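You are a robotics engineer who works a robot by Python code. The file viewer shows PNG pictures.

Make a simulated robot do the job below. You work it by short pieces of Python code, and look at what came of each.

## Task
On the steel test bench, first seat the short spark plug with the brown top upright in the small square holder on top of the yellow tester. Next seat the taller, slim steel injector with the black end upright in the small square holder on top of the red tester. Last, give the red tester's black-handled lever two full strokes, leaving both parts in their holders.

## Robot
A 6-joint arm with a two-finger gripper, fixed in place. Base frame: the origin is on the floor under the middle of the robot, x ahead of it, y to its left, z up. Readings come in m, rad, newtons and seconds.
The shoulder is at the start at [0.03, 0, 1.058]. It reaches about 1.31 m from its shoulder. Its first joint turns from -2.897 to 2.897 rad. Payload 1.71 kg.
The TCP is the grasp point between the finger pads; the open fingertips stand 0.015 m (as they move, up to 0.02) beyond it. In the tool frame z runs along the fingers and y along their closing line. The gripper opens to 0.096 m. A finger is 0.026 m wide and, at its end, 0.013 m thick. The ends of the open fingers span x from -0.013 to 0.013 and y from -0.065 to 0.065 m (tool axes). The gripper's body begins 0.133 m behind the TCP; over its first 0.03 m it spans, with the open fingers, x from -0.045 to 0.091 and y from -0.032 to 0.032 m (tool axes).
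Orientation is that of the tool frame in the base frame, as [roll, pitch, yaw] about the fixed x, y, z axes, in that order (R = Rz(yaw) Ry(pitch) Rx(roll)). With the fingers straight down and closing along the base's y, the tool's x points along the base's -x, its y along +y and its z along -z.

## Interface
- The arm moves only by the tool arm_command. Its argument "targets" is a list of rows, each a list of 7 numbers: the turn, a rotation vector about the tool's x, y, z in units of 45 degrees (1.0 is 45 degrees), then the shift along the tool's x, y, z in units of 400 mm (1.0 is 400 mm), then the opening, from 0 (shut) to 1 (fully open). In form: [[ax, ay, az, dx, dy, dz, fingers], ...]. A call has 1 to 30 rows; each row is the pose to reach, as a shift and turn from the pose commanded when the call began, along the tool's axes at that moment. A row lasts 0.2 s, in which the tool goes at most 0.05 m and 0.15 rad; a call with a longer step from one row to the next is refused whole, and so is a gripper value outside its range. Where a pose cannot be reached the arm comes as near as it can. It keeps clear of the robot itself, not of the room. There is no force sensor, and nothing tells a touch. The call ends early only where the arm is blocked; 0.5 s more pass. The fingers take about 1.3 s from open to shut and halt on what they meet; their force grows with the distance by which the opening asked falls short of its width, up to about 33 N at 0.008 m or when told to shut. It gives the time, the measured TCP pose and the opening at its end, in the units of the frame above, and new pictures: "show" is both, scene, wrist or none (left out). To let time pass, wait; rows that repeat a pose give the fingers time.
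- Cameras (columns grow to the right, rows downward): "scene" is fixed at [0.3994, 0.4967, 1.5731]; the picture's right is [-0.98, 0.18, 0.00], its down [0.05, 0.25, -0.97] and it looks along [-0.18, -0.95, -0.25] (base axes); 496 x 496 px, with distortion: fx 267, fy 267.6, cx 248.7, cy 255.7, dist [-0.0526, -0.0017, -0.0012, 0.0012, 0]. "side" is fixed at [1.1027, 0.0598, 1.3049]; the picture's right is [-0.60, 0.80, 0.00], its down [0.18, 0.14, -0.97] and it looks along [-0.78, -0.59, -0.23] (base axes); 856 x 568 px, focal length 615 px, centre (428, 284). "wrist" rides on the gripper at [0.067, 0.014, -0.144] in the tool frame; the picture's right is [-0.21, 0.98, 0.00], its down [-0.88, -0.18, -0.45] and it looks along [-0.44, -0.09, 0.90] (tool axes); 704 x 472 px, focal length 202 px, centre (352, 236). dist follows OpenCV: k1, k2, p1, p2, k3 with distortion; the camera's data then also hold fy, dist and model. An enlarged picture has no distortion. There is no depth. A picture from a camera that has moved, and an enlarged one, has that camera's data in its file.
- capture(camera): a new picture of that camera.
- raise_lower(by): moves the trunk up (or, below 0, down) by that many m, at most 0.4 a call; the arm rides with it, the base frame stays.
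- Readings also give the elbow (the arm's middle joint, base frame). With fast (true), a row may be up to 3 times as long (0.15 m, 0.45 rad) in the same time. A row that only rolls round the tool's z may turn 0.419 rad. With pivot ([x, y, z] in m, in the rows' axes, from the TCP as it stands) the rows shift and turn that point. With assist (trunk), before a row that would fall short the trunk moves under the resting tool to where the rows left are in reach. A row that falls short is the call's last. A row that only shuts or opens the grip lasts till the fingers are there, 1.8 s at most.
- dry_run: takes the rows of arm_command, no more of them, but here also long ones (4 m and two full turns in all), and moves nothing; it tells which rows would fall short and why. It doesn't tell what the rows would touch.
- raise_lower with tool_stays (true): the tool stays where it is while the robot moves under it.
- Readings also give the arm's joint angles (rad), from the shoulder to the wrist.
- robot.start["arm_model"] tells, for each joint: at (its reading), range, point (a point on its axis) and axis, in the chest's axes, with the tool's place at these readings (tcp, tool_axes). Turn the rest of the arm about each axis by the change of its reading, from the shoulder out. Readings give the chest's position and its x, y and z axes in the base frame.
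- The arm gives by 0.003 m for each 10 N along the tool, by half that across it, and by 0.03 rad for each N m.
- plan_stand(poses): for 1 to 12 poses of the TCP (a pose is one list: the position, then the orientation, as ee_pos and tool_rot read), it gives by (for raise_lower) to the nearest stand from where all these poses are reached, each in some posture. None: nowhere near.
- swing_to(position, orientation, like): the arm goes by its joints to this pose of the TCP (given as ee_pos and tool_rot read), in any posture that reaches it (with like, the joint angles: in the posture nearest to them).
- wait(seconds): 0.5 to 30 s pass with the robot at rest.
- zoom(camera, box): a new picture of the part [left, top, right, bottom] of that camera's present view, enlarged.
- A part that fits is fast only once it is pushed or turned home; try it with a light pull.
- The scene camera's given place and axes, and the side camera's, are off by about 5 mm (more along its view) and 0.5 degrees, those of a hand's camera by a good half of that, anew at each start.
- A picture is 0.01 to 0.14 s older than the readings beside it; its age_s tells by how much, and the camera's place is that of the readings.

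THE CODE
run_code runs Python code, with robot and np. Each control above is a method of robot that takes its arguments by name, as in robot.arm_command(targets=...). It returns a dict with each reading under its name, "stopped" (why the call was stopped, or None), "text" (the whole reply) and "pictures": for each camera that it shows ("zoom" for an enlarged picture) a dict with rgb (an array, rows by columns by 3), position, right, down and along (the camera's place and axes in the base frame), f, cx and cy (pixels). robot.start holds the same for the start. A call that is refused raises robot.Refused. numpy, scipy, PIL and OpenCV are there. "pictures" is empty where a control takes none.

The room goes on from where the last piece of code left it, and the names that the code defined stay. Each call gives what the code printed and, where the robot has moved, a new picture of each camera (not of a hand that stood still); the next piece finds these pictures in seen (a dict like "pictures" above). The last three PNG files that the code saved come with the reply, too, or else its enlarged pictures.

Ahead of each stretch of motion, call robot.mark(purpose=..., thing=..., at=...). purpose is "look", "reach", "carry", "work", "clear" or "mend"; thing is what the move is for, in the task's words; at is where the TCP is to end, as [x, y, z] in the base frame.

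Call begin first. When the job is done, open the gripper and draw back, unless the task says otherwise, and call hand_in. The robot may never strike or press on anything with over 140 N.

Request:
begin()

```text
The code runs in /workdir/runs/start0.
time_s: 0.0
ee_pos: [0.1335, -0.4527, 1.3664]
tool_rot: [-3.14, -0.003, -3.141]
grip_width: 0.0959
joint angles: [1.398, -0.195, 0.0, 1.41, 0.014, 1.566, -1.396]
elbow: [0.0122, 0.0921, 1.5466]
trunk travel left (down, up): [-0.225, 0.165]
chest position: [0.0164, -0.0001, 1.0563]
chest axes: [[0.9999, 0.0001, -0.0155], [-0.0001, 1.0, 0.0], [0.0155, 0.0, 0.9999]]
at 0 s; pictures: scene, wrist, side
```

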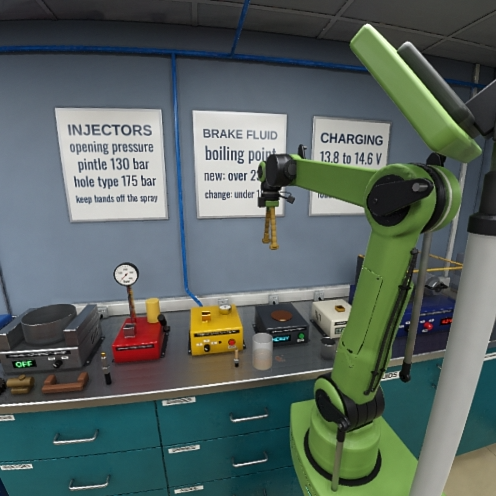

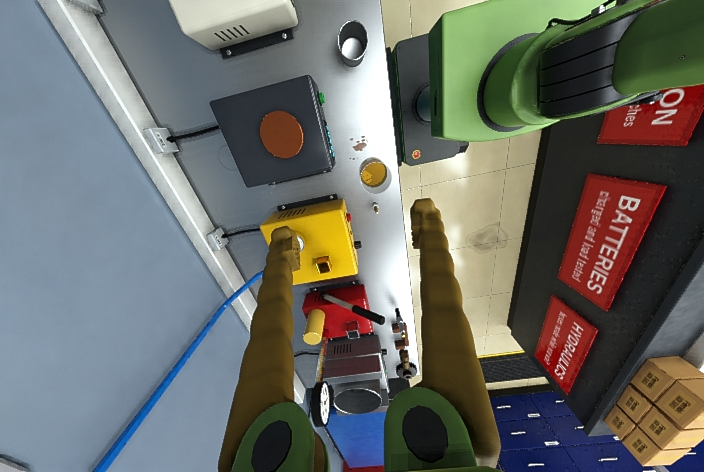

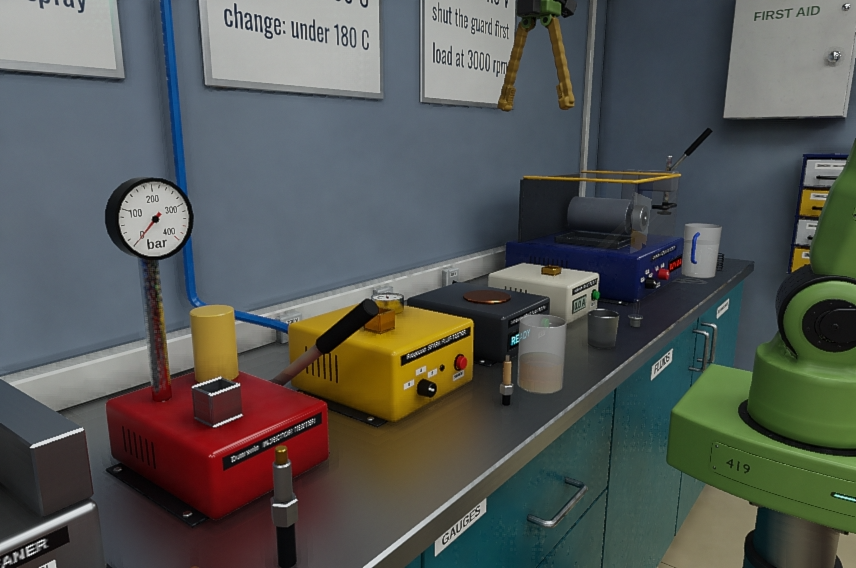

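```python
import json
s=robot.start
print({k:v for k,v in s.items() if k not in('pictures',)})
for k,p in s['pictures'].items():
    print(k,{a:b for a,b in p.items() if a!='rgb'})
z1=robot.zoom(camera='side',box=[440,300,600,420])
z2=robot.zoom(camera='side',box=[160,350,400,568])
z3=robot.zoom(camera='side',box=[270,270,450,400])
for z in (z1,z2,z3): print({a:b for a,b in z['pictures']['zoom'].items() if a!='rgb'}, z['pictures']['zoom']['rgb'].shape)
```

```text
{'stopped': None, 'text': 'time_s: 0.0\nee_pos: [0.1335, -0.4527, 1.3664]\ntool_rot: [-3.14, -0.003, -3.141]\ngrip_width: 0.0959\njoint angles: [1.398, -0.195, 0.0, 1.41, 0.014, 1.566, -1.396]\nelbow: [0.0122, 0.0921, 1.5466]\ntrunk travel left (down, up): [-0.225, 0.165]\nchest position: [0.0164, -0.0001, 1.0563]\nchest axes: [[0.9999, 0.0001, -0.0155], [-0.0001, 1.0, 0.0], [0.0155, 0.0, 0.9999]]', 'time_s': 0.0, 'ee_pos': [0.1335, -0.4527, 1.3664], 'tool_rot': [-3.14, -0.003, -3.141], 'grip_width': 0.0959, 'joint angles': [1.398, -0.195, 0.0, 1.41, 0.014, 1.566, -1.396], 'elbow': [0.0122, 0.0921, 1.5466], 'trunk travel left (down, up)': [-0.225, 0.165], 'chest position': [0.0164, -0.0001, 1.0563], 'chest axes': [[0.9999, 0.0001, -0.0155], [-0.0001, 1.0, 0.0], [0.0155, 0.0, 0.9999]], 'arm_model': {'at': [1.39714, -0.19548, 0.0, 1.41092, 0.01379, 1.56626, -1.39714], 'range': [[-2.86234, 2.86234], [-0.90757, 1.46608], [0.0, 0.0], [0.48869, 2.9147], [-2.86234, 2.86234], [-2.00713, 2.00713], [-3.00197, 3.00197]], 'point': [[0.0164, 0.0, -0.1773], [0.0136, 0.0, 0.0006], [0.0063, 0.0287, 0.1474], [-0.0107, 0.0955, 0.49], [0.0667, -0.3526, 0.5646], [0.084, -0.451, 0.5649], [0.086, -0.4512, 0.4999]], 'axis': [[0.0155, 0.0, -0.9999], [0.0, 0.0, 0.0], [0.0, 0.0, 0.0], [0.0, 0.0, 0.0], [0.1728, -0.985, 0.0027], [0.9845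, 0.1728, 0.029], [0.0299, -0.0022, -0.9996]], 'slides': [False, False, False, False, False, False, False], 'tcp': [0.0915, -0.4516, 0.313], 'tool_axes': [[-0.9996, 0.0001, -0.0299], [0.0002, 1.0, -0.0022], [0.0299, -0.0022, -0.9996]]}}
scene {'position': array([0.3994, 0.4967, 1.5731]), 'right': array([-0.9832,  0.1826,  0.    ]), 'down': array([ 0.0462,  0.249 , -0.9674]), 'along': array([-0.1766, -0.9511, -0.2532]), 'f': 267.0, 'cx': 248.7, 'cy': 255.7, 'fy': 267.6, 'dist': array([-0.0526, -0.0017, -0.0012,  0.0012,  0.    ]), 'model': 'radial', 'age_s': 0.053}
wrist {'position': array([ 0.0677, -0.4368,  1.5108]), 'right': array([ 0.2058,  0.9785, -0.0014]), 'down': array([ 0.8773, -0.1839,  0.4434]), 'along': array([ 0.4337, -0.0925, -0.8963]), 'f': 202.3, 'cx': 352.0, 'cy': 236.0, 'age_s': 0.018}
side {'position': array([1.1027, 0.0598, 1.3049]), 'right': array([-0.6036,  0.7973,  0.    ]), 'down': array([ 0.1804,  0.1366, -0.9741]), 'along': array([-0.7766, -0.588 , -0.2263]), 'f': 615.0, 'cx': 428.0, 'cy': 284.0, 'age_s': 0.037}
{'position': array([1.1027, 0.0598, 1.3049]), 'right': array([-0.6036,  0.7973,  0.    ]), 'down': array([ 0.1804,  0.1366, -0.9741]), 'along': array([-0.7766, -0.588 , -0.2263]), 'f': 2911.0, 'cx': -7.5, 'cy': -75.7, 'age_s': 0.037} (568, 856, 3)
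{'position': array([1.1027, 0.0598, 1.3049]), 'right': array([-0.6036,  0.7973,  0.    ]), 'down': array([ 0.1804,  0.1366, -0.9741]), 'along': array([-0.7766, -0.588 , -0.2263]), 'f': 1602.4, 'cx': 813.6, 'cy': -172.0, 'age_s': 0.037} (568, 856, 3)
{'position': array([1.1027, 0.0598, 1.3049]), 'right': array([-0.6036,  0.7973,  0.    ]), 'down': array([ 0.1804,  0.1366, -0.9741]), 'along': array([-0.7766, -0.588 , -0.2263]), 'f': 2687.1, 'cx': 725.1, 'cy': 61.2, 'age_s': 0.037} (568, 856, 3)
at 0 s; pictures: 002_zoom.png, 003_zoom.png, 004_zoom.png
```

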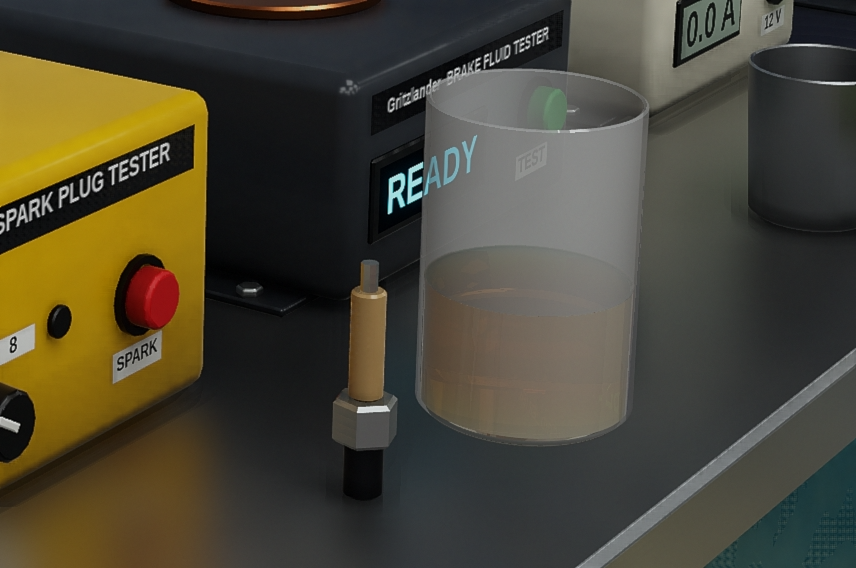

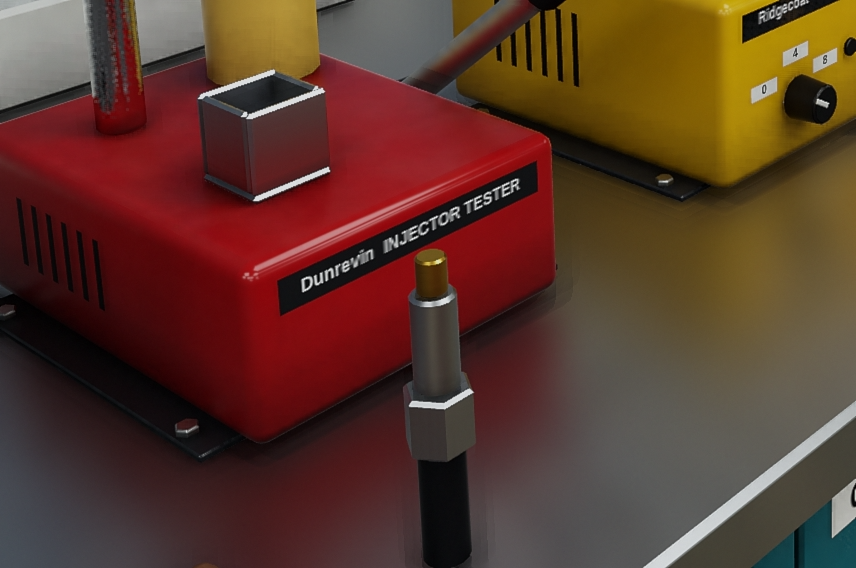

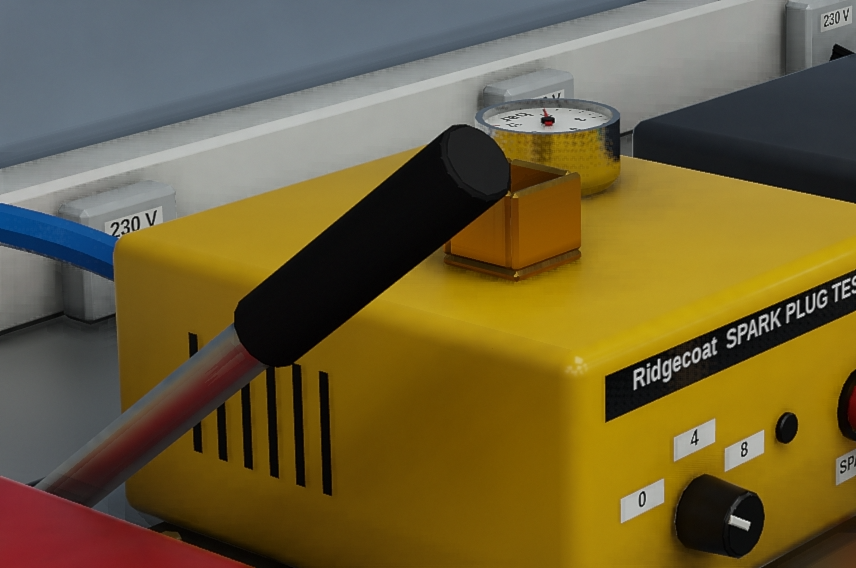

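```python
Z={}
Z['side_plug']=z1['pictures']['zoom'];Z['side_inj']=z2['pictures']['zoom'];Z['side_yel']=z3['pictures']['zoom']
Z['sc_yel']=robot.zoom(camera='scene',box=[180,290,270,380])['pictures']['zoom']
Z['sc_red']=robot.zoom(camera='scene',box=[90,300,180,390])['pictures']['zoom']
Z['w1']=robot.zoom(camera='wrist',box=[270,190,420,350])['pictures']['zoom']
for k in ['sc_yel','sc_red','w1']: print({a:b for a,b in Z[k].items() if a!='rgb'}, Z[k]['rgb'].shape)
```

```text
{'position': array([0.3994, 0.4967, 1.5731]), 'right': array([-0.9832,  0.1826,  0.    ]), 'down': array([ 0.0462,  0.249 , -0.9674]), 'along': array([-0.1766, -0.9511, -0.2532]), 'f': 1439.2, 'cx': 378.7, 'cy': -185.1, 'age_s': 0.053} (496, 496, 3)
{'position': array([0.3994, 0.4967, 1.5731]), 'right': array([-0.9832,  0.1826,  0.    ]), 'down': array([ 0.0462,  0.249 , -0.9674]), 'along': array([-0.1766, -0.9511, -0.2532]), 'f': 1378.5, 'cx': 852.7, 'cy': -227.2, 'age_s': 0.053} (496, 496, 3)
{'position': array([ 0.0677, -0.4368,  1.5108]), 'right': array([ 0.2058,  0.9785, -0.0014]), 'down': array([ 0.8773, -0.1839,  0.4434]), 'along': array([ 0.4337, -0.0925, -0.8963]), 'f': 596.7, 'cx': 372.6, 'cy': 135.7, 'age_s': 0.018} (472, 704, 3)
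at 0 s; pictures: 005_zoom.png, 006_zoom.png, 007_zoom.png
```

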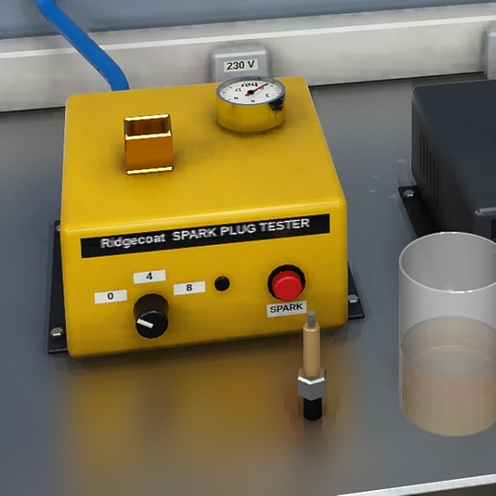

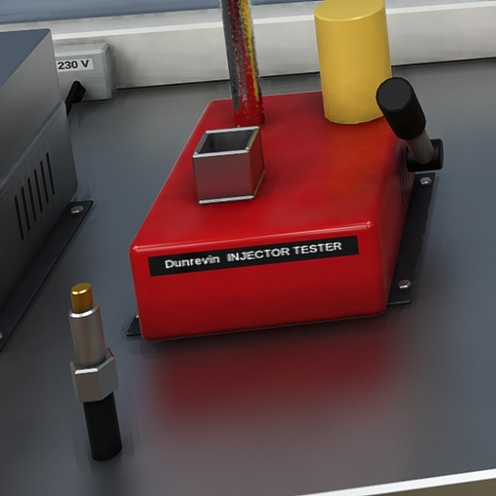

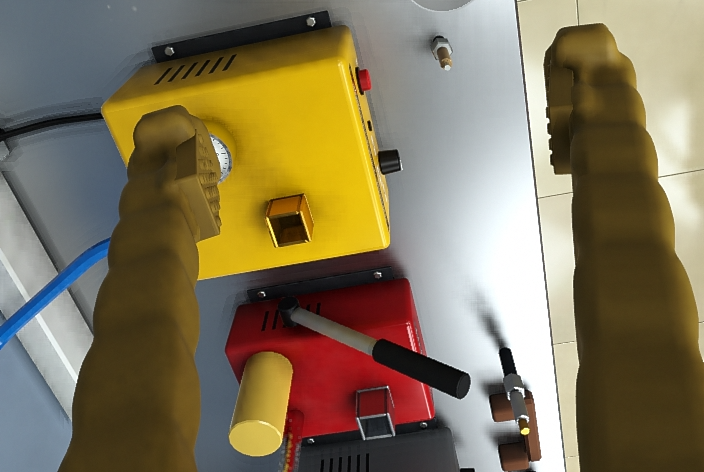

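```python
import cv2
from PIL import Image
from scipy.spatial.transform import Rotation as Rot
def ray(p,u,v):
    x=(u-p['cx'])/p['f']; y=(v-p['cy'])/p.get('fy',p['f'])
    if 'dist' in p and p['dist'] is not None:
        K=np.array([[p['f'],0,p['cx']],[0,p.get('fy',p['f']),p['cy']],[0,0,1.]])
        x,y=cv2.undistortPoints(np.array([[[u,v]]],float),K,np.array(p['dist']))[0,0]
    d=np.array(p['right'])*x+np.array(p['down'])*y+np.array(p['along'])
    return np.array(p['position'],float),d/np.linalg.norm(d)
def tri(*obs):
    A=np.zeros((3,3));b=np.zeros(3);rs=[]
    for p,u,v in obs:
        o,d=ray(p,u,v);M=np.eye(3)-np.outer(d,d);A+=M;b+=M@o;rs.append((o,M))
    X=np.linalg.solve(A,b)
    return X.round(4),[round(float(np.linalg.norm(M@(X-o))),4) for o,M in rs]
def proj(p,X):
    d=np.array(X)-p['position'];z=d@p['along']
    return np.array([p['cx']+p['f']*(d@p['right'])/z,p['cy']+p.get('fy',p['f'])*(d@p['down'])/z])
def onz(p,u,v,z):
    o,d=ray(p,u,v);return o+d*(z-o[2])/d[2]
print('plug top',tri((Z['side_plug'],370,262),(Z['sc_yel'],311,313),(Z['w1'],447,67)))
print('plug top',tri((Z['side_plug'],370,262),(Z['sc_yel'],311,313)))
print('plug bot',tri((Z['side_plug'],363,492),(Z['sc_yel'],313,415)))
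print('inj top',tri((Z['side_inj'],431,256),(Z['sc_red'],81,288),(Z['w1'],525,430)))
print('inj top',tri((Z['side_inj'],431,256),(Z['sc_red'],81,288)))
print('inj bot',tri((Z['side_inj'],447,557),(Z['sc_red'],106,452),(Z['w1'],505,352)))
print('red holder',tri((Z['side_inj'],261,94),(Z['sc_red'],227,141),(Z['w1'],377,427)))
print('yel holder',tri((Z['side_yel'],514,178),(Z['sc_yel'],148,126),(Z['w1'],290,230)))
print('lever tip',tri((Z['side_yel'],477,162),(Z['sc_red'],395,95),(Z['w1'],462,386)))
print('lever piv',tri((Z['sc_red'],424,155),(Z['w1'],289,310)))
Z['w2']=robot.zoom(camera='wrist',box=[295,240,355,290])['pictures']['zoom']
Z['w3']=robot.zoom(camera='wrist',box=[315,285,415,345])['pictures']['zoom']
Z['w4']=robot.zoom(camera='wrist',box=[345,170,405,225])['pictures']['zoom']
```

```text
plug top (array([ 0.2769, -0.4064,  0.9662]), [0.0028, 0.0044, 0.0033])
plug top (array([ 0.2819, -0.401 ,  0.9701]), [0.001, 0.001])
plug bot (array([ 0.2814, -0.401 ,  0.886 ]), [0.0014, 0.0014])
inj top (array([ 0.7537, -0.3857,  1.0094]), [0.0038, 0.0047, 0.004])
inj top (array([ 0.7558, -0.3796,  1.0144]), [0.002, 0.002])
inj bot (array([ 0.7547, -0.3856,  0.8808]), [0.0035, 0.0047, 0.0032])
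red holder (array([ 0.7044, -0.5642,  1.0136]), [0.0035, 0.0042, 0.0034])
yel holder (array([ 0.3847, -0.5842,  1.0348]), [0.0028, 0.0043, 0.0032])
lever tip (array([ 0.5542, -0.4479,  1.0994]), [0.0038, 0.0043, 0.0037])
lever piv (array([ 0.5711, -0.6525,  0.9321]), [0.0034, 0.0034])
at 0 s; pictures: 008_zoom.png, 009_zoom.png, 010_zoom.png
```

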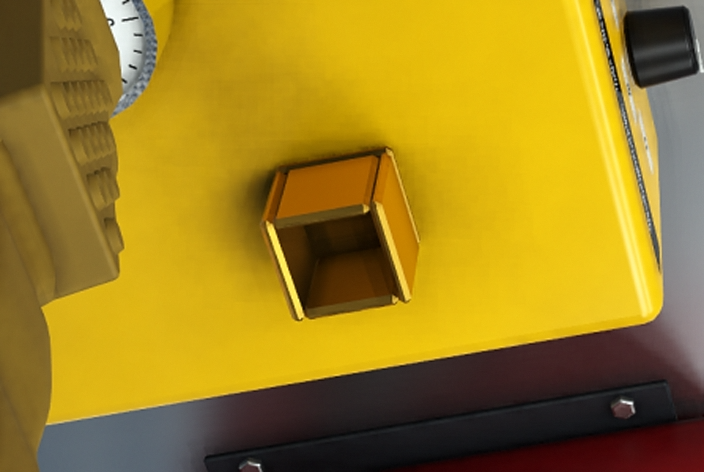

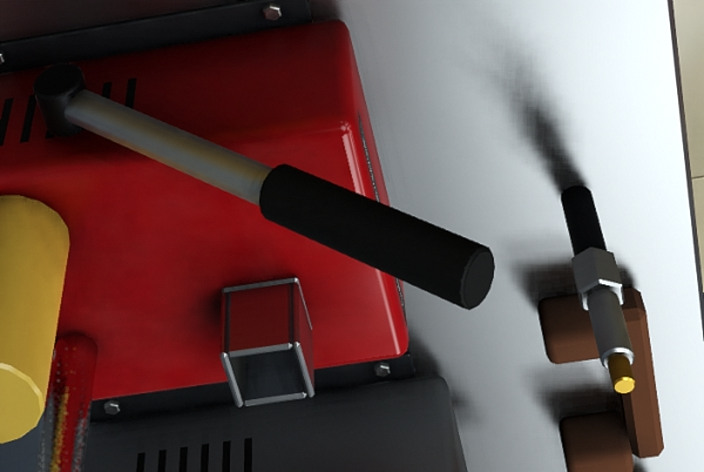

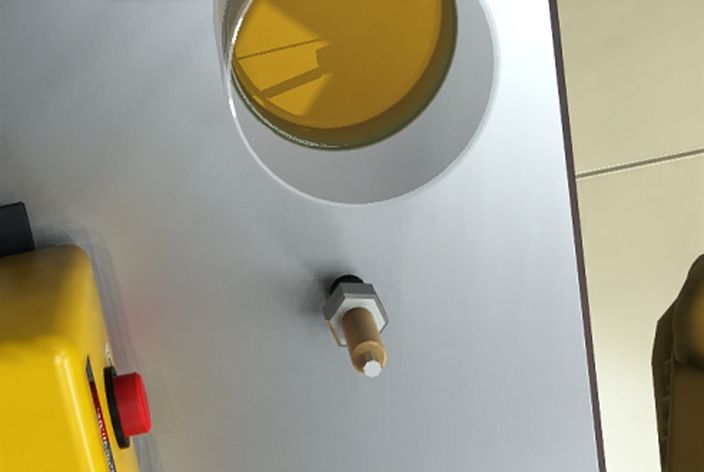

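```python
def zm(name,cam,box):
    Z[name]=robot.zoom(camera=cam,box=box)['pictures']['zoom'];return Z[name]
zm('s_rh','side',[170,360,270,440]);zm('s_yh','side',[340,280,420,345]);zm('s_inj','side',[220,438,350,568])
```

```text
at 0 s; pictures: 011_zoom.png, 012_zoom.png, 013_zoom.png
```

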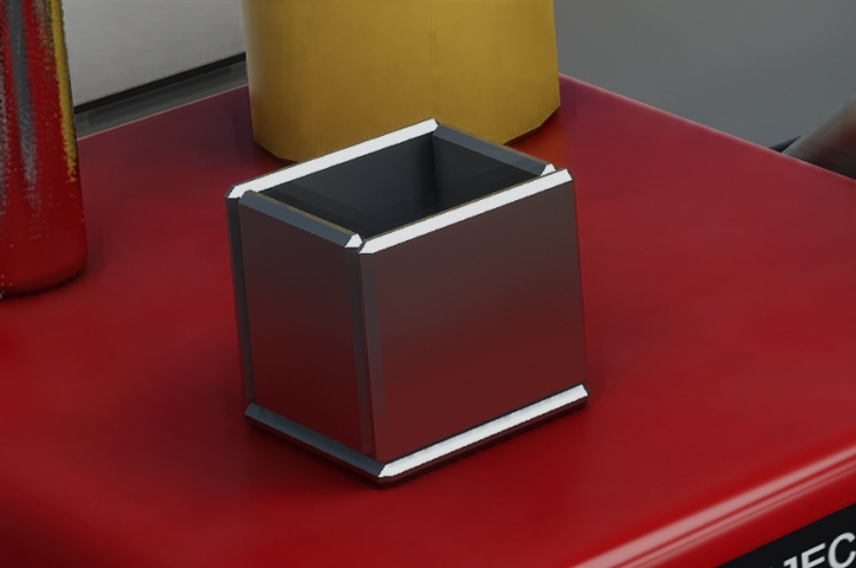

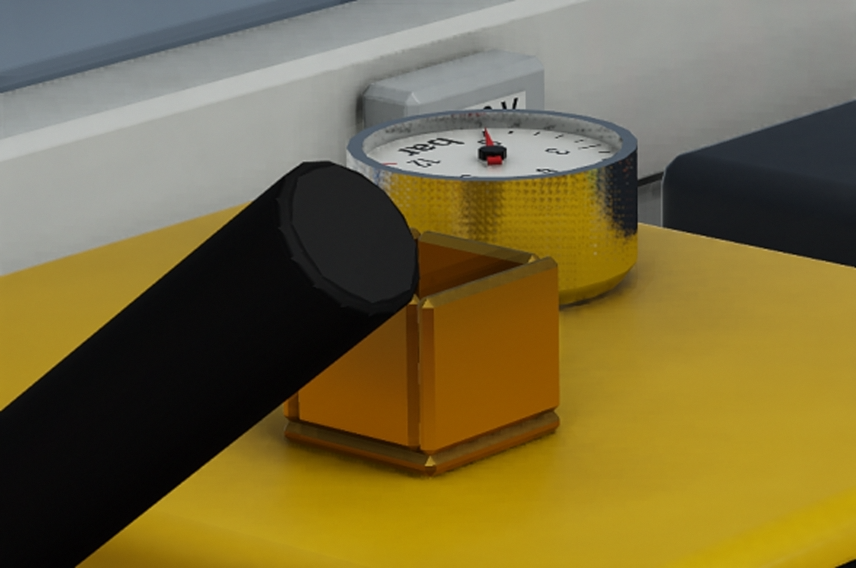

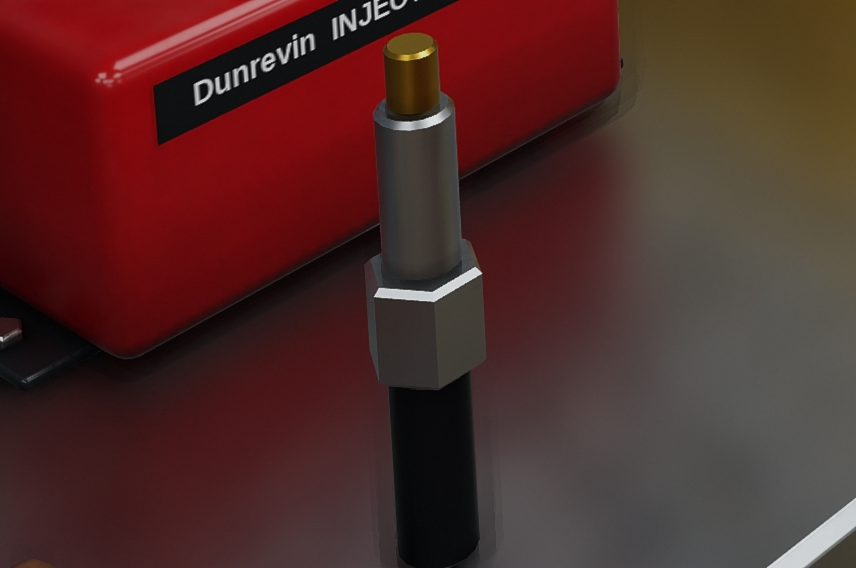

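```python
zm('c_rh','scene',[108,310,152,354]);zm('c_yh','scene',[190,298,234,342]);zm('c_lev','scene',[105,255,185,365])
```

```text
at 0 s; pictures: 014_zoom.png, 015_zoom.png, 016_zoom.png
```

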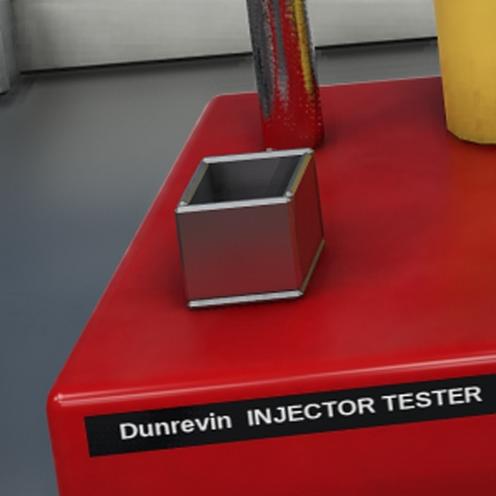

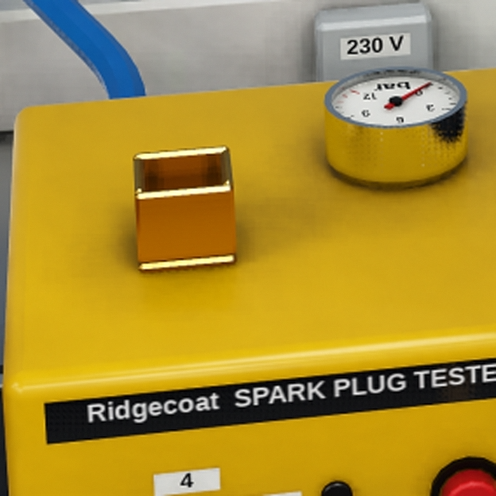

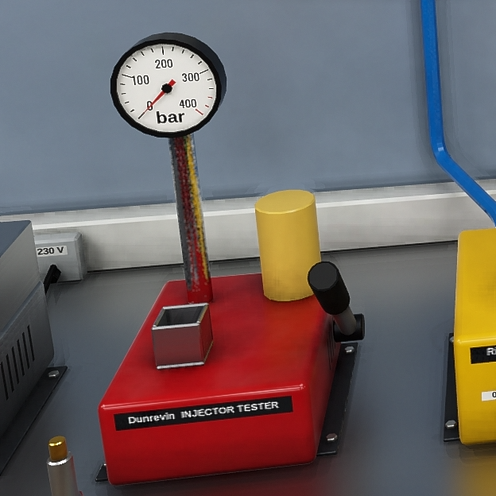

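```python
zm('s_f0','side',[470,30,610,125]);zm('c_f0','scene',[245,205,295,255]);zm('s_g','side',[80,165,260,285])
P0=np.array(s['ee_pos']);R0=Rot.from_euler('xyz',s['tool_rot']).as_matrix()
for k in ['s_f0','c_f0']:
    for y in(-0.0545,0.0545): print(k,y,proj(Z[k],P0+R0@[0,y,0.015]).round(1))
```

```text
s_f0 -0.0545 [212.9 501. ]
s_f0 0.0545 [557.7 491.3]
c_f0 -0.0545 [231.7 382.7]
c_f0 0.0545 [308.2 445.4]
at 0 s; pictures: 017_zoom.png, 018_zoom.png, 019_zoom.png
```

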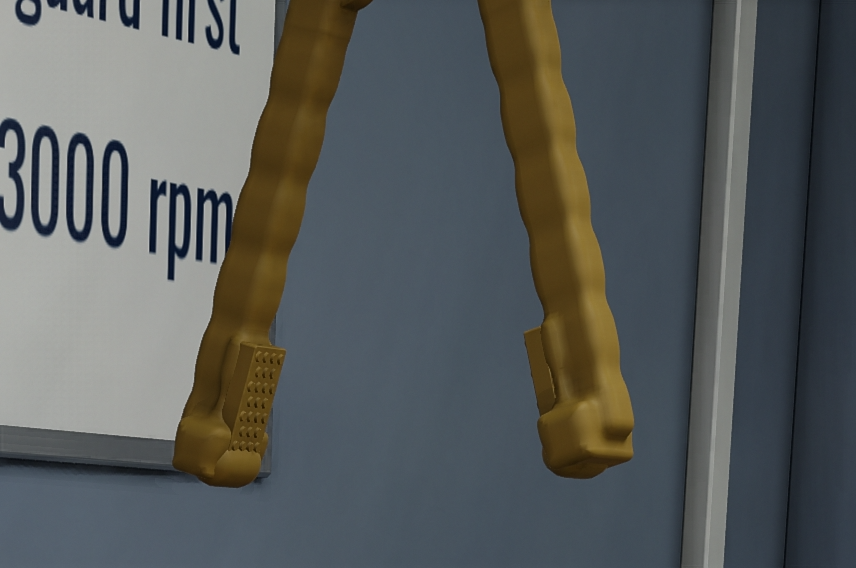

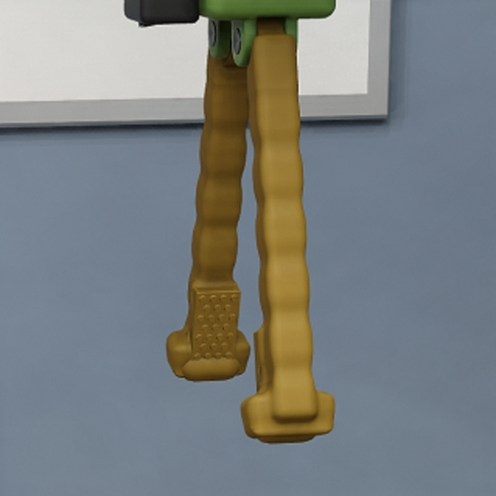

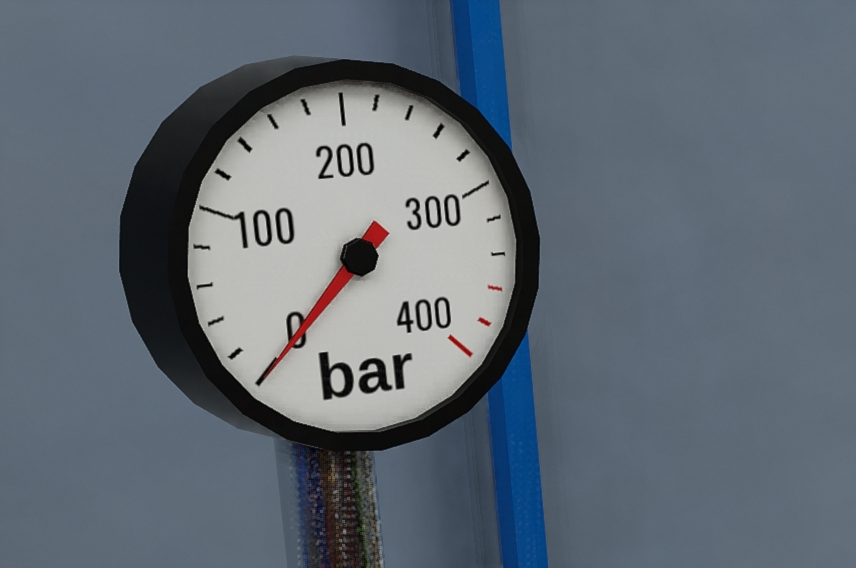

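```python
from scipy.optimize import least_squares
camof={}
for k in Z: camof[k]='side' if k.startswith('s_') or k.startswith('side') else ('wrist' if k.startswith('w') else 'scene')
TP={k:(P0,R0) for k in Z if camof[k]=='wrist'}
OBS={
'r++':[('s_rh',362,243),('c_rh',177,206),('w3',313,396)],
'r-+':[('s_rh',568,172),('c_rh',292,198),('w3',299,343)],
'r--':[('s_rh',436,121),('c_rh',313,149),('w3',222,353)],
'r+-':[('s_rh',229,188),('c_rh',203,158),('w3',237,405)],
'y++':[('s_yh',425,299),('c_yh',136,192),('w2',411,299)],
'y-+':[('s_yh',554,258),('c_yh',232,185),('w2',380,202)],
'y--':[('c_yh',230,148),('w2',263,222)],
'y+-':[('c_yh',134,153),('w2',297,320)],
'rb++':[('s_rh',382,484),('c_rh',189,308)],
'rb-+':[('s_rh',588,403),('c_rh',303,298),('w3',298,279)],
'yb++':[('s_yh',430,473),('c_yh',140,270)],
'yb-+':[('s_yh',559,427),('c_yh',235,263),('w2',390,148)],
'plugtop':[('side_plug',370,262),('sc_yel',311,313),('w4',372,368)],
'plugbot':[('side_plug',363,492),('sc_yel',313,415)],
'injtop':[('s_inj',411,43),('sc_red',81,288),('w3',624,385)],
'injbot':[('side_inj',447,557),('sc_red',106,452)],
'gauge':[('s_g',360,257),('c_lev',167,88)],
'ygauge':[('s_yh',492,151),('c_yh',396,100)],
'levtip':[('s_yh',349,237),('sc_red',394,94),('w3',479,277)],
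'scr1':[('sc_red',404,284),('w3',272,11),('w2',623,408)],
'scr2':[('sc_red',425,180),('w1',261,293)],
'scr3':[('side_inj',187,425),('w3',382,369)],
'scr4':[('side_inj',6,310),('w3',112,407)],
'scr5':[('side_inj',665,179),('sc_yel',57,331)],
'scr6':[('w1',311,20),('sc_yel',353,298)],
}
FIX=[('s_f0',218,481,P0+R0@[0,-0.0585,0.013],0.002),('s_f0',587,473,P0+R0@[0,0.0585,0.013],0.002),
     ('c_f0',208,374,P0+R0@[0,-0.0585,0.013],0.002),('c_f0',290,436,P0+R0@[0,0.0585,0.013],0.002)]
CI={'side':0,'scene':1,'wrist':2}
def corr(p,cam,x):
    c=x[6*CI[cam]:6*CI[cam]+6]
    B=np.array([p['right'],p['down'],p['along']],float).T
    q=dict(p);q['position']=np.array(p['position'])+B@c[:3]
    B2=B@Rot.from_rotvec(c[3:]).as_matrix()
    q['right'],q['down'],q['along']=B2.T
    return q
def rres(q,u,v,X):
    d=X-q['position'];z=d@q['along']
    return (proj(q,X)-[u,v])*z/q['f'],z
def BA(verbose=True):
    global CX,PT
    names=list(OBS)
    X0=[tri(*[(Z[k],u,v) for k,u,v in OBS[n]])[0] for n in names]
    sig=np.r_[[.004,.004,.006],[.007]*3,[.004,.004,.006],[.007]*3,[.002,.002,.003],[.004]*3]
    def f(x):
        r=list(x[:18]/sig);Q={k:corr(Z[k],camof[k],x) for k in Z}
        for i,n in enumerate(names):
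            X=x[18+3*i:21+3*i]
            for k,u,v in OBS[n]:
                e,z=rres(Q[k],u,v,X);r+=list(e/(0.0003+0.0005*z))
        for k,u,v,X,sg in FIX: r+=list(rres(Q[k],u,v,X)[0]/sg)
        return np.array(r)
    o=least_squares(f,np.r_[np.zeros(18),np.ravel(X0)],loss='soft_l1',x_scale=0.002)
    CX=o.x[:18];PT={n:o.x[18+3*i:21+3*i] for i,n in enumerate(names)}
    C=np.linalg.inv(o.jac.T@o.jac);sd=np.sqrt(np.diag(C))
    if verbose:
        print('cost',o.cost);print(CX.reshape(3,6).round(4))
        for i,n in enumerate(names):
            print(n,PT[n].round(4),'sd',sd[18+3*i:21+3*i].round(4),[round(float(np.linalg.norm(rres(cz(k),u,v,PT[n])[0]))*1000,1) for k,u,v in OBS[n]])
def cz(k): return corr(Z[k],camof[k],CX)
BA()
for h in 'ry':
    c=np.mean([PT[h+a] for a in('++','-+','--','+-')],0)
    ex=(PT[h+'++']+PT[h+'+-']-PT[h+'-+']-PT[h+'--'])/2;ey=(PT[h+'++']+PT[h+'-+']-PT[h+'+-']-PT[h+'--'])/2
    print(h,c.round(4),ex.round(4),ey.round(4))
```

```text
cost 144.0353949087851
[[-0.0005  0.0006  0.0022 -0.0027 -0.0014  0.0011]
 [ 0.0011  0.0017  0.0021  0.0015  0.0059  0.0041]
 [-0.0022  0.0009 -0.0026  0.0005  0.0016 -0.0001]]
r++ [ 0.7215 -0.5485  1.0144] sd [0.0031 0.003  0.0027] [0.5, 0.4, 0.8]
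r-+ [ 0.681  -0.5481  1.0137] sd [0.003  0.0031 0.0026] [1.0, 0.6, 0.7]
r-- [ 0.6809 -0.5876  1.0132] sd [0.003  0.0031 0.0027] [0.3, 0.3, 0.3]
r+- [ 0.7212 -0.5883  1.0134] sd [0.0031 0.0031 0.0028] [0.7, 0.9, 0.5]
y++ [ 0.3999 -0.5703  1.0338] sd [0.0022 0.0028 0.0022] [0.5, 0.5, 0.6]
y-+ [ 0.3635 -0.5705  1.0334] sd [0.0021 0.0028 0.0022] [0.5, 0.2, 0.2]
y-- [ 0.3632 -0.6067  1.0324] sd [0.0023 0.003  0.0025] [1.2, 0.4]
y+- [ 0.4002 -0.6066  1.0332] sd [0.0022 0.0029 0.0024] [0.0, 0.0]
rb++ [ 0.7222 -0.5485  0.9716] sd [0.0031 0.0032 0.0029] [0.1, 0.2]
rb-+ [ 0.6822 -0.5473  0.9719] sd [0.003  0.003  0.0028] [0.3, 1.5, 0.7]
yb++ [ 0.4001 -0.5704  1.0009] sd [0.0023 0.0031 0.0024] [0.0, 0.0]
yb-+ [ 0.364  -0.5706  1.0007] sd [0.0022 0.0028 0.0023] [0.4, 0.8, 0.7]
plugtop [ 0.275  -0.4082  0.9643] sd [0.0021 0.0025 0.0023] [0.2, 0.1, 0.1]
plugbot [ 0.2748 -0.4081  0.8796] sd [0.0024 0.0029 0.0028] [0.1, 0.1]
injtop [ 0.7514 -0.3882  1.0101] sd [0.0031 0.0028 0.0026] [0.3, 0.3, 0.2]
injbot [ 0.7528 -0.3881  0.881 ] sd [0.0033 0.003  0.0032] [0.0, 0.0]
gauge [ 0.7109 -0.6506  1.2105] sd [0.0029 0.0034 0.0024] [0.0, 0.1]
ygauge [ 0.2912 -0.649   1.0267] sd [0.0023 0.0034 0.0024] [0.4, 0.4]
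levtip [ 0.552  -0.4491  1.0995] sd [0.0024 0.0025 0.0021] [0.4, 0.5, 0.0]
scr1 [ 0.5728 -0.5381  0.8861] sd [0.0028 0.0031 0.003 ] [0.0, 0.4, 0.4]
scr2 [ 0.5721 -0.6987  0.8854] sd [0.0031 0.0037 0.0034] [0.9, 0.5]
scr3 [ 0.7859 -0.5135  0.9073] sd [0.004  0.0034 0.0036] [1.4, 41.1]
scr4 [ 0.7786 -0.6812  0.8995] sd [0.0038 0.0037 0.0041] [1.5, 52.8]
scr5 [ 0.4608 -0.5385  0.8868] sd [0.0026 0.0032 0.0029] [0.0, 0.0]
scr6 [ 0.2217 -0.5387  0.8862] sd [0.0023 0.003  0.0029] [0.2, 0.4]
r [ 0.7012 -0.5681  1.0137] [ 0.0404 -0.0005  0.0005] [0.0002 0.0397 0.0007]
y [ 0.3817 -0.5885  1.0332] [0.0367 0.0002 0.0006] [-0.0001  0.0362  0.0008]
at 0 s; pictures: none, as the robot has not moved
```

```python
OBS.pop('scr3');OBS.pop('scr4');BA()
def onaxis(k,u,v,xy):
    o,d=ray(cz(k),u,v);t=((np.array(xy)-o[:2])@d[:2])/(d[:2]@d[:2]);return o+d*t
def wid(k,u1,u2,v,xy):
    a=onaxis(k,u1,v,xy);b=onaxis(k,u2,v,xy);return round(np.linalg.norm(a-b),4),round((a[2]+b[2])/2,4)
pl=PT['plugtop'][:2];ij=PT['injtop'][:2]
print('plug term',wid('side_plug',361,380,262,pl),'cer top',wid('side_plug',351,387,292,pl),'cer bot/hex top',wid('side_plug',349,385,398,pl),'hex',wid('side_plug',332,397,440,pl),'thr',wid('side_plug',344,383,492,pl))
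print('inj brass',wid('s_inj',384,439,44,ij),'steel top',wid('s_inj',374,455,108,ij),'steel bot',wid('s_inj',381,461,265,ij),'hex bot',wid('s_inj',371,487,362,ij),'blk',wid('s_inj',398,479,550,ij))
# beaker
print('beaker rim',tri((cz('side_plug'),538,100),(cz('w4'),362,62)), wid('side_plug',427,649,100,[0.205,-0.40]))
print('lever piv',tri((cz('sc_red'),440,154),(cz('w3'),60,80)))
print('handle start',tri((cz('side_yel'),262,330),(cz('w3'),272,192)))
print('reservoir',tri((cz('c_lev'),286,201),(cz('w1'),255,438)))
D=[np.pi,0,np.pi]
poses=[[0.275,-0.408,0.94]+D,[0.275,-0.408,1.12]+D,[0.382,-0.588,1.12]+D,[0.382,-0.588,1.06]+D,[0.752,-0.388,0.975]+D,[0.752,-0.388,1.15]+D,[0.70,-0.568,1.15]+D,[0.70,-0.568,1.07]+D,[0.552,-0.47,1.09]+D,[0.552,-0.42,0.93]+D]
print(robot.plan_stand(poses=poses))
```

```text
cost 11.426944441477453
[[-0.0011  0.0008  0.0005 -0.0032 -0.001  -0.0039]
 [ 0.0021  0.001   0.0013  0.0004  0.0048  0.0023]
 [-0.0008 -0.0002 -0.0022  0.     -0.0003 -0.0002]]
r++ [ 0.7222 -0.5484  1.0125] sd [0.0029 0.0026 0.0026] [0.2, 0.4, 0.4]
r-+ [ 0.6818 -0.5481  1.0118] sd [0.0028 0.0026 0.0025] [0.6, 0.8, 0.5]
r-- [ 0.6816 -0.5876  1.0114] sd [0.0028 0.0026 0.0026] [0.2, 0.3, 0.2]
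r+- [ 0.7219 -0.5883  1.0116] sd [0.0029 0.0027 0.0027] [0.4, 0.9, 0.4]
y++ [ 0.3999 -0.5702  1.0325] sd [0.0021 0.0023 0.0021] [0.6, 0.6, 0.6]
y-+ [ 0.3634 -0.5704  1.0322] sd [0.002  0.0022 0.002 ] [0.6, 0.2, 0.3]
y-- [ 0.3632 -0.6066  1.0311] sd [0.0022 0.0024 0.0024] [1.0, 0.4]
y+- [ 0.4003 -0.6065  1.0318] sd [0.0021 0.0024 0.0023] [0.0, 0.0]
rb++ [ 0.7227 -0.548   0.9696] sd [0.003  0.0028 0.0028] [0.0, 0.0]
rb-+ [ 0.6824 -0.5473  0.9698] sd [0.0029 0.0026 0.0027] [0.5, 1.2, 1.5]
yb++ [ 0.4002 -0.5702  0.9996] sd [0.0022 0.0026 0.0023] [0.0, 0.1]
yb-+ [ 0.3639 -0.5704  0.9995] sd [0.0021 0.0023 0.0022] [0.4, 0.8, 0.7]
plugtop [ 0.2745 -0.4078  0.9637] sd [0.002  0.002  0.0021] [0.3, 0.2, 0.2]
plugbot [ 0.2744 -0.407   0.8792] sd [0.0023 0.0025 0.0025] [0.1, 0.1]
injtop [ 0.7518 -0.3879  1.0085] sd [0.0029 0.0025 0.0025] [0.3, 0.5, 0.3]
injbot [ 0.7529 -0.3869  0.8792] sd [0.0031 0.0027 0.003 ] [0.1, 0.2]
gauge [ 0.712  -0.6513  1.2085] sd [0.0027 0.0029 0.0024] [0.1, 0.1]
ygauge [ 0.2913 -0.6489  1.0255] sd [0.0022 0.0029 0.0022] [0.3, 0.4]
levtip [ 0.5523 -0.4489  1.0983] sd [0.0023 0.0021 0.002 ] [0.2, 0.5, 0.1]
scr1 [ 0.5732 -0.5384  0.8842] sd [0.0027 0.0026 0.0029] [0.3, 0.3, 0.5]
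scr2 [ 0.5728 -0.6995  0.8832] sd [0.0029 0.0032 0.0032] [0.6, 0.3]
scr5 [ 0.4607 -0.5377  0.8855] sd [0.0025 0.0027 0.0027] [0.1, 0.1]
scr6 [ 0.2214 -0.5385  0.885 ] sd [0.0022 0.0024 0.0027] [0.2, 0.4]
plug term (np.float64(0.0064), np.float64(0.9638)) cer top (np.float64(0.0122), np.float64(0.9529)) cer bot/hex top (np.float64(0.0123), np.float64(0.9142)) hex (np.float64(0.0224), np.float64(0.8986)) thr (np.float64(0.0135), np.float64(0.8792))
inj brass (np.float64(0.012), np.float64(1.0085)) steel top (np.float64(0.0179), np.float64(0.9928)) steel bot (np.float64(0.0179), np.float64(0.9532)) hex bot (np.float64(0.0263), np.float64(0.9281)) blk (np.float64(0.0188), np.float64(0.878))
beaker rim (array([ 0.1687, -0.3989,  0.998 ]), [0.0005, 0.0005]) (np.float64(0.0772), np.float64(1.0079))
lever piv (array([ 0.5511, -0.6474,  0.938 ]), [0.0003, 0.0003])
handle start (array([ 0.5574, -0.5359,  1.0305]), [0.0003, 0.0003])
reservoir (array([ 0.6214, -0.6883,  1.0675]), [0.0003, 0.0003])
{'stopped': None, 'text': 'by: 0.1', 'by': 0.1, 'pictures': {}}
at 0 s; pictures: scene, wrist, side
```

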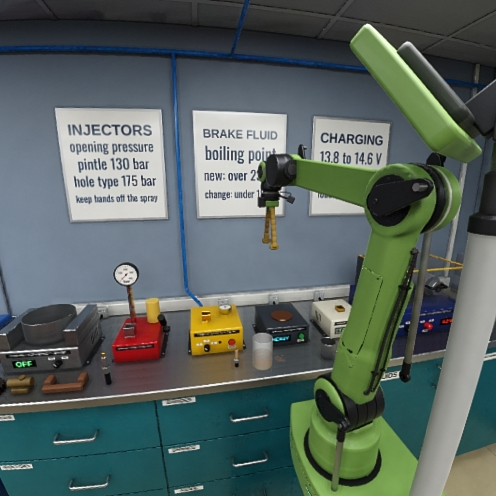

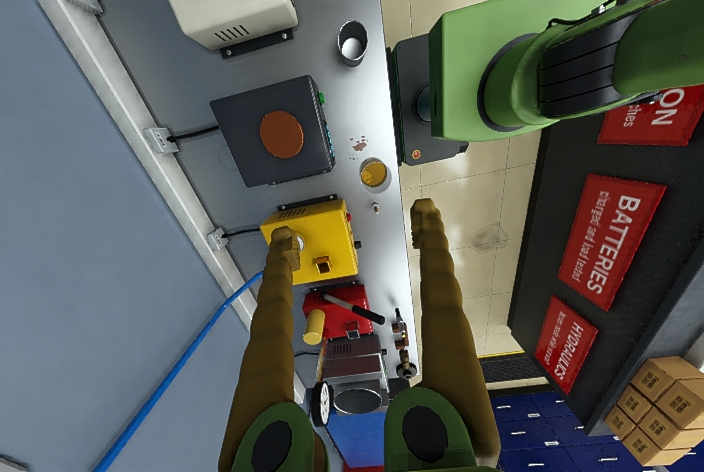

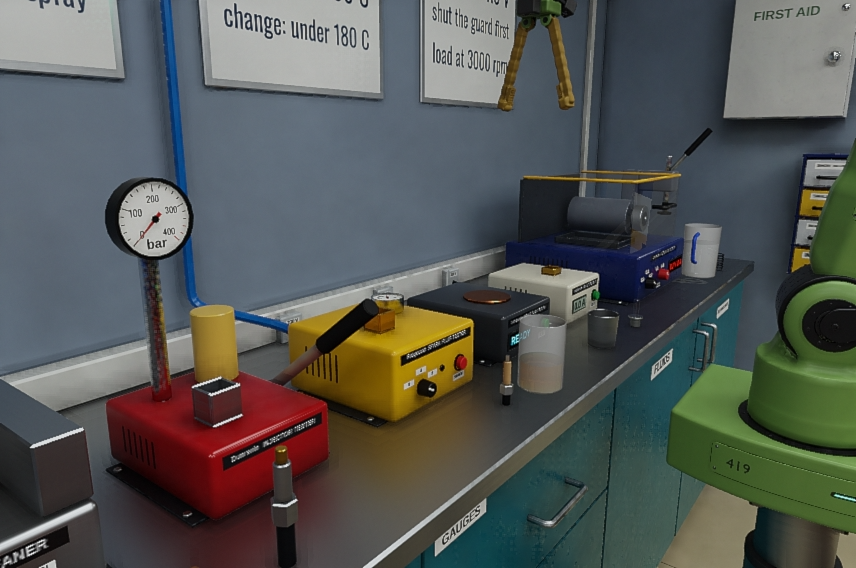

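```python
RD=Rot.from_euler('xyz',[np.pi,0,np.pi]).as_matrix()
CMD={'p':P0.copy(),'R':R0.copy(),'g':1.0}
def row(p,R,g,base=None):
    b=base or CMD
    return list(Rot.from_matrix(b['R'].T@R).as_rotvec()/(np.pi/4))+list(b['R'].T@(np.array(p)-b['p'])/0.4)+[float(g)]
for p in poses: print(p[:3],robot.plan_stand(poses=[p])['text'])
seq=[[0.275,-0.408,1.05],[0.275,-0.408,0.94],[0.275,-0.408,1.12],[0.382,-0.588,1.12],[0.382,-0.588,1.06],[0.382,-0.588,1.17],[0.752,-0.388,1.15],[0.752,-0.388,0.975],[0.752,-0.388,1.15],[0.70,-0.568,1.15],[0.70,-0.568,1.07],[0.70,-0.568,1.17],[0.552,-0.47,1.15],[0.552,-0.42,0.93]]
print(robot.dry_run(targets=[row(p,RD,0.5) for p in seq])['text'])
```

```text
[0.275, -0.408, 0.94] by: 0.0
[0.275, -0.408, 1.12] by: 0.0
[0.382, -0.588, 1.12] by: 0.0
[0.382, -0.588, 1.06] by: 0.0
[0.752, -0.388, 0.975] by: 0.0
[0.752, -0.388, 1.15] by: 0.1
[0.7, -0.568, 1.15] by: 0.1
[0.7, -0.568, 1.07] by: 0.1
[0.552, -0.47, 1.09] by: 0.0
[0.552, -0.42, 0.93] by: 0.0
every row is in reach
at 0 s; pictures: scene, wrist, side
```

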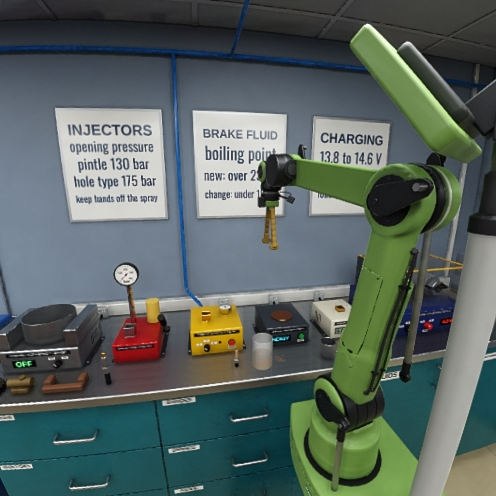

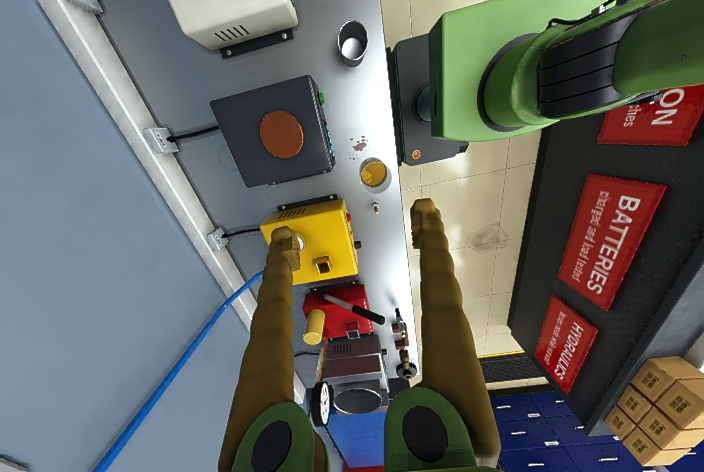

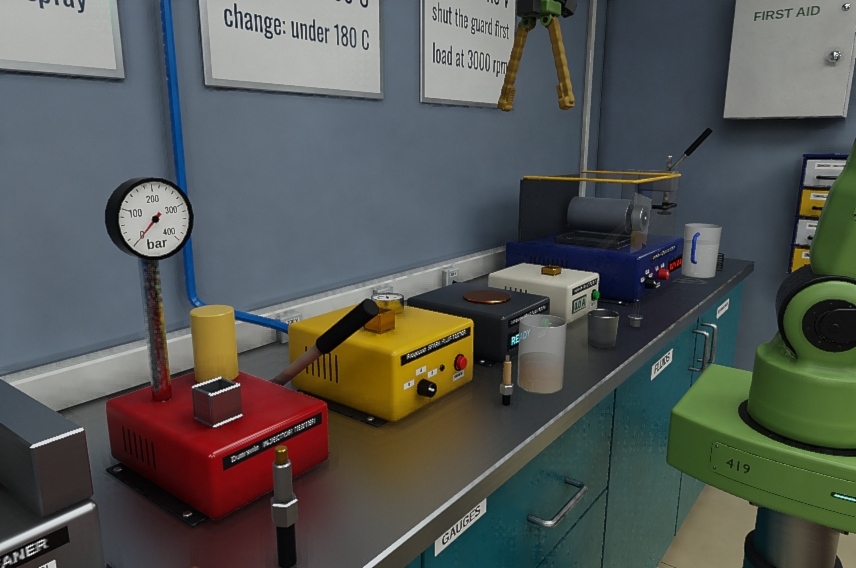

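```python
from scipy.spatial.transform import Slerp
LAST={}
def plan(wps,R=None,g=None,vmax=0.045,rad=0.04,gspan=(0,1),acc=0.018,vend=None):
    """rows along a rounded polyline from the commanded pose, eased at both ends"""
    pts=[CMD['p']]+[np.array(w,float) for w in wps]
    path=[pts[0]]
    for i in range(1,len(pts)-1):
        a,b,c=pts[i-1],pts[i],pts[i+1];ri=rad[i-1] if hasattr(rad,'__len__') else rad
        r1=min(ri,np.linalg.norm(b-a)*(0.95 if i==1 else 0.5));r2=min(ri,np.linalg.norm(c-b)*(0.95 if i==len(pts)-2 else 0.5))
        A=b+(a-b)/np.linalg.norm(a-b)*r1;C=b+(c-b)/np.linalg.norm(c-b)*r2
        for t in np.linspace(0,1,15): path.append((1-t)**2*A+2*t*(1-t)*b+t*t*C)
    path.append(pts[-1]);path=np.array(path)
    S=np.r_[0,np.cumsum(np.linalg.norm(np.diff(path,axis=0),axis=1)+1e-9)];L=S[-1]
    R=CMD['R'] if R is None else R;g=CMD['g'] if g is None else g
    ang=np.linalg.norm(Rot.from_matrix(CMD['R'].T@R).as_rotvec())
    for n in range(1,80):
        st=np.array([min(vmax,acc*(i+1),acc*0.7*(n-i)) for i in range(n)])
        if st.sum()>=L and ang*st.max()/st.sum()<0.14: break
    fr=np.cumsum(st)/st.sum()
    sl=Slerp([0,1],Rot.from_matrix([CMD['R'],R]));out=[]
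    for t in fr:
        t=min(t,1.0);p=np.array([np.interp(t*L,S,path[:,j]) for j in range(3)])
        tg=np.clip((t-gspan[0])/(gspan[1]-gspan[0]),0,1)
        out.append((p,sl(t).as_matrix(),CMD['g']+(g-CMD['g'])*tg))
    return out
def run(poses,show=None,**kw):
    rows=[row(*q) for q in poses]
    if show: kw['show']=show
    r=robot.arm_command(targets=rows,**kw)
    CMD['p'],CMD['R'],CMD['g']=np.array(poses[-1][0]),poses[-1][1],poses[-1][2]
    LAST.update(r);LAST['P']=np.array(r['ee_pos']);LAST['R']=Rot.from_euler('xyz',r['tool_rot']).as_matrix()
    print('rows',len(rows),'t',r['time_s'],'stopped',r['stopped'],'pos',r['ee_pos'],'err mm',((LAST['P']-CMD['p'])*1000).round(1),'rot err',Rot.from_matrix(LAST['R']@CMD['R'].T).as_rotvec().round(4),'grip',r['grip_width'],'q',r['joint angles'],'trunk',r['trunk travel left (down, up)'])
    return r
def zm(name,cam,box):
    Z[name]=robot.zoom(camera=cam,box=[int(b) for b in box])['pictures']['zoom'];camof[name]=cam;return Z[name]
def zat(name,cam,X,half):
    p=robot.capture(camera=cam)['pictures'][cam];u,v=proj(corr(p,cam,CX),X);H,W=p['rgb'].shape[:2]
    hx=half*W/H
    u=np.clip(u,hx,W-hx);v=np.clip(v,half,H-half)
    return zm(name,cam,[u-hx,v-half,u+hx,v+half])
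robot.mark(purpose='reach',thing='spark plug',at=[0.2745,-0.4075,0.94])
r=run(plan([[0.2745,-0.4075,1.09],[0.2745,-0.4075,1.0]],R=RD,g=0.45,rad=0.08))
zat('w5','wrist',[0.2745,-0.4075,0.95],50);zat('s_5','side',[0.2745,-0.4075,0.96],60);zat('c_5','scene',[0.2745,-0.4075,0.96],42)
for k in('w5','s_5','c_5'): print(k,proj(cz(k),PT['plugtop']).round(1),proj(cz(k),PT['plugbot']).round(1),'tcp',proj(cz(k),LAST['P']).round(1))
```

```text
rows 12 t 4.0 stopped None pos [0.2752, -0.408, 1.0013] err mm [ 0.7 -0.5  1.3] rot err [-0.0056  0.     -0.0036] grip 0.0432 q [1.063, 0.028, 0.0, 2.276, 0.01, 1.56, -1.059] trunk [-0.225, 0.165]
w5 [351.2 261.5] [356.3 156.5] tcp [349.  343.1]
s_5 [428.2 276.5] [422.3 506.3] tcp [430.2 171.9]
c_5 [251.  236.1] [252.9 344.9] tcp [249.1 186.5]
at 4 s; pictures: scene, wrist, side, 036_zoom.png, 038_zoom.png, 040_zoom.png
```

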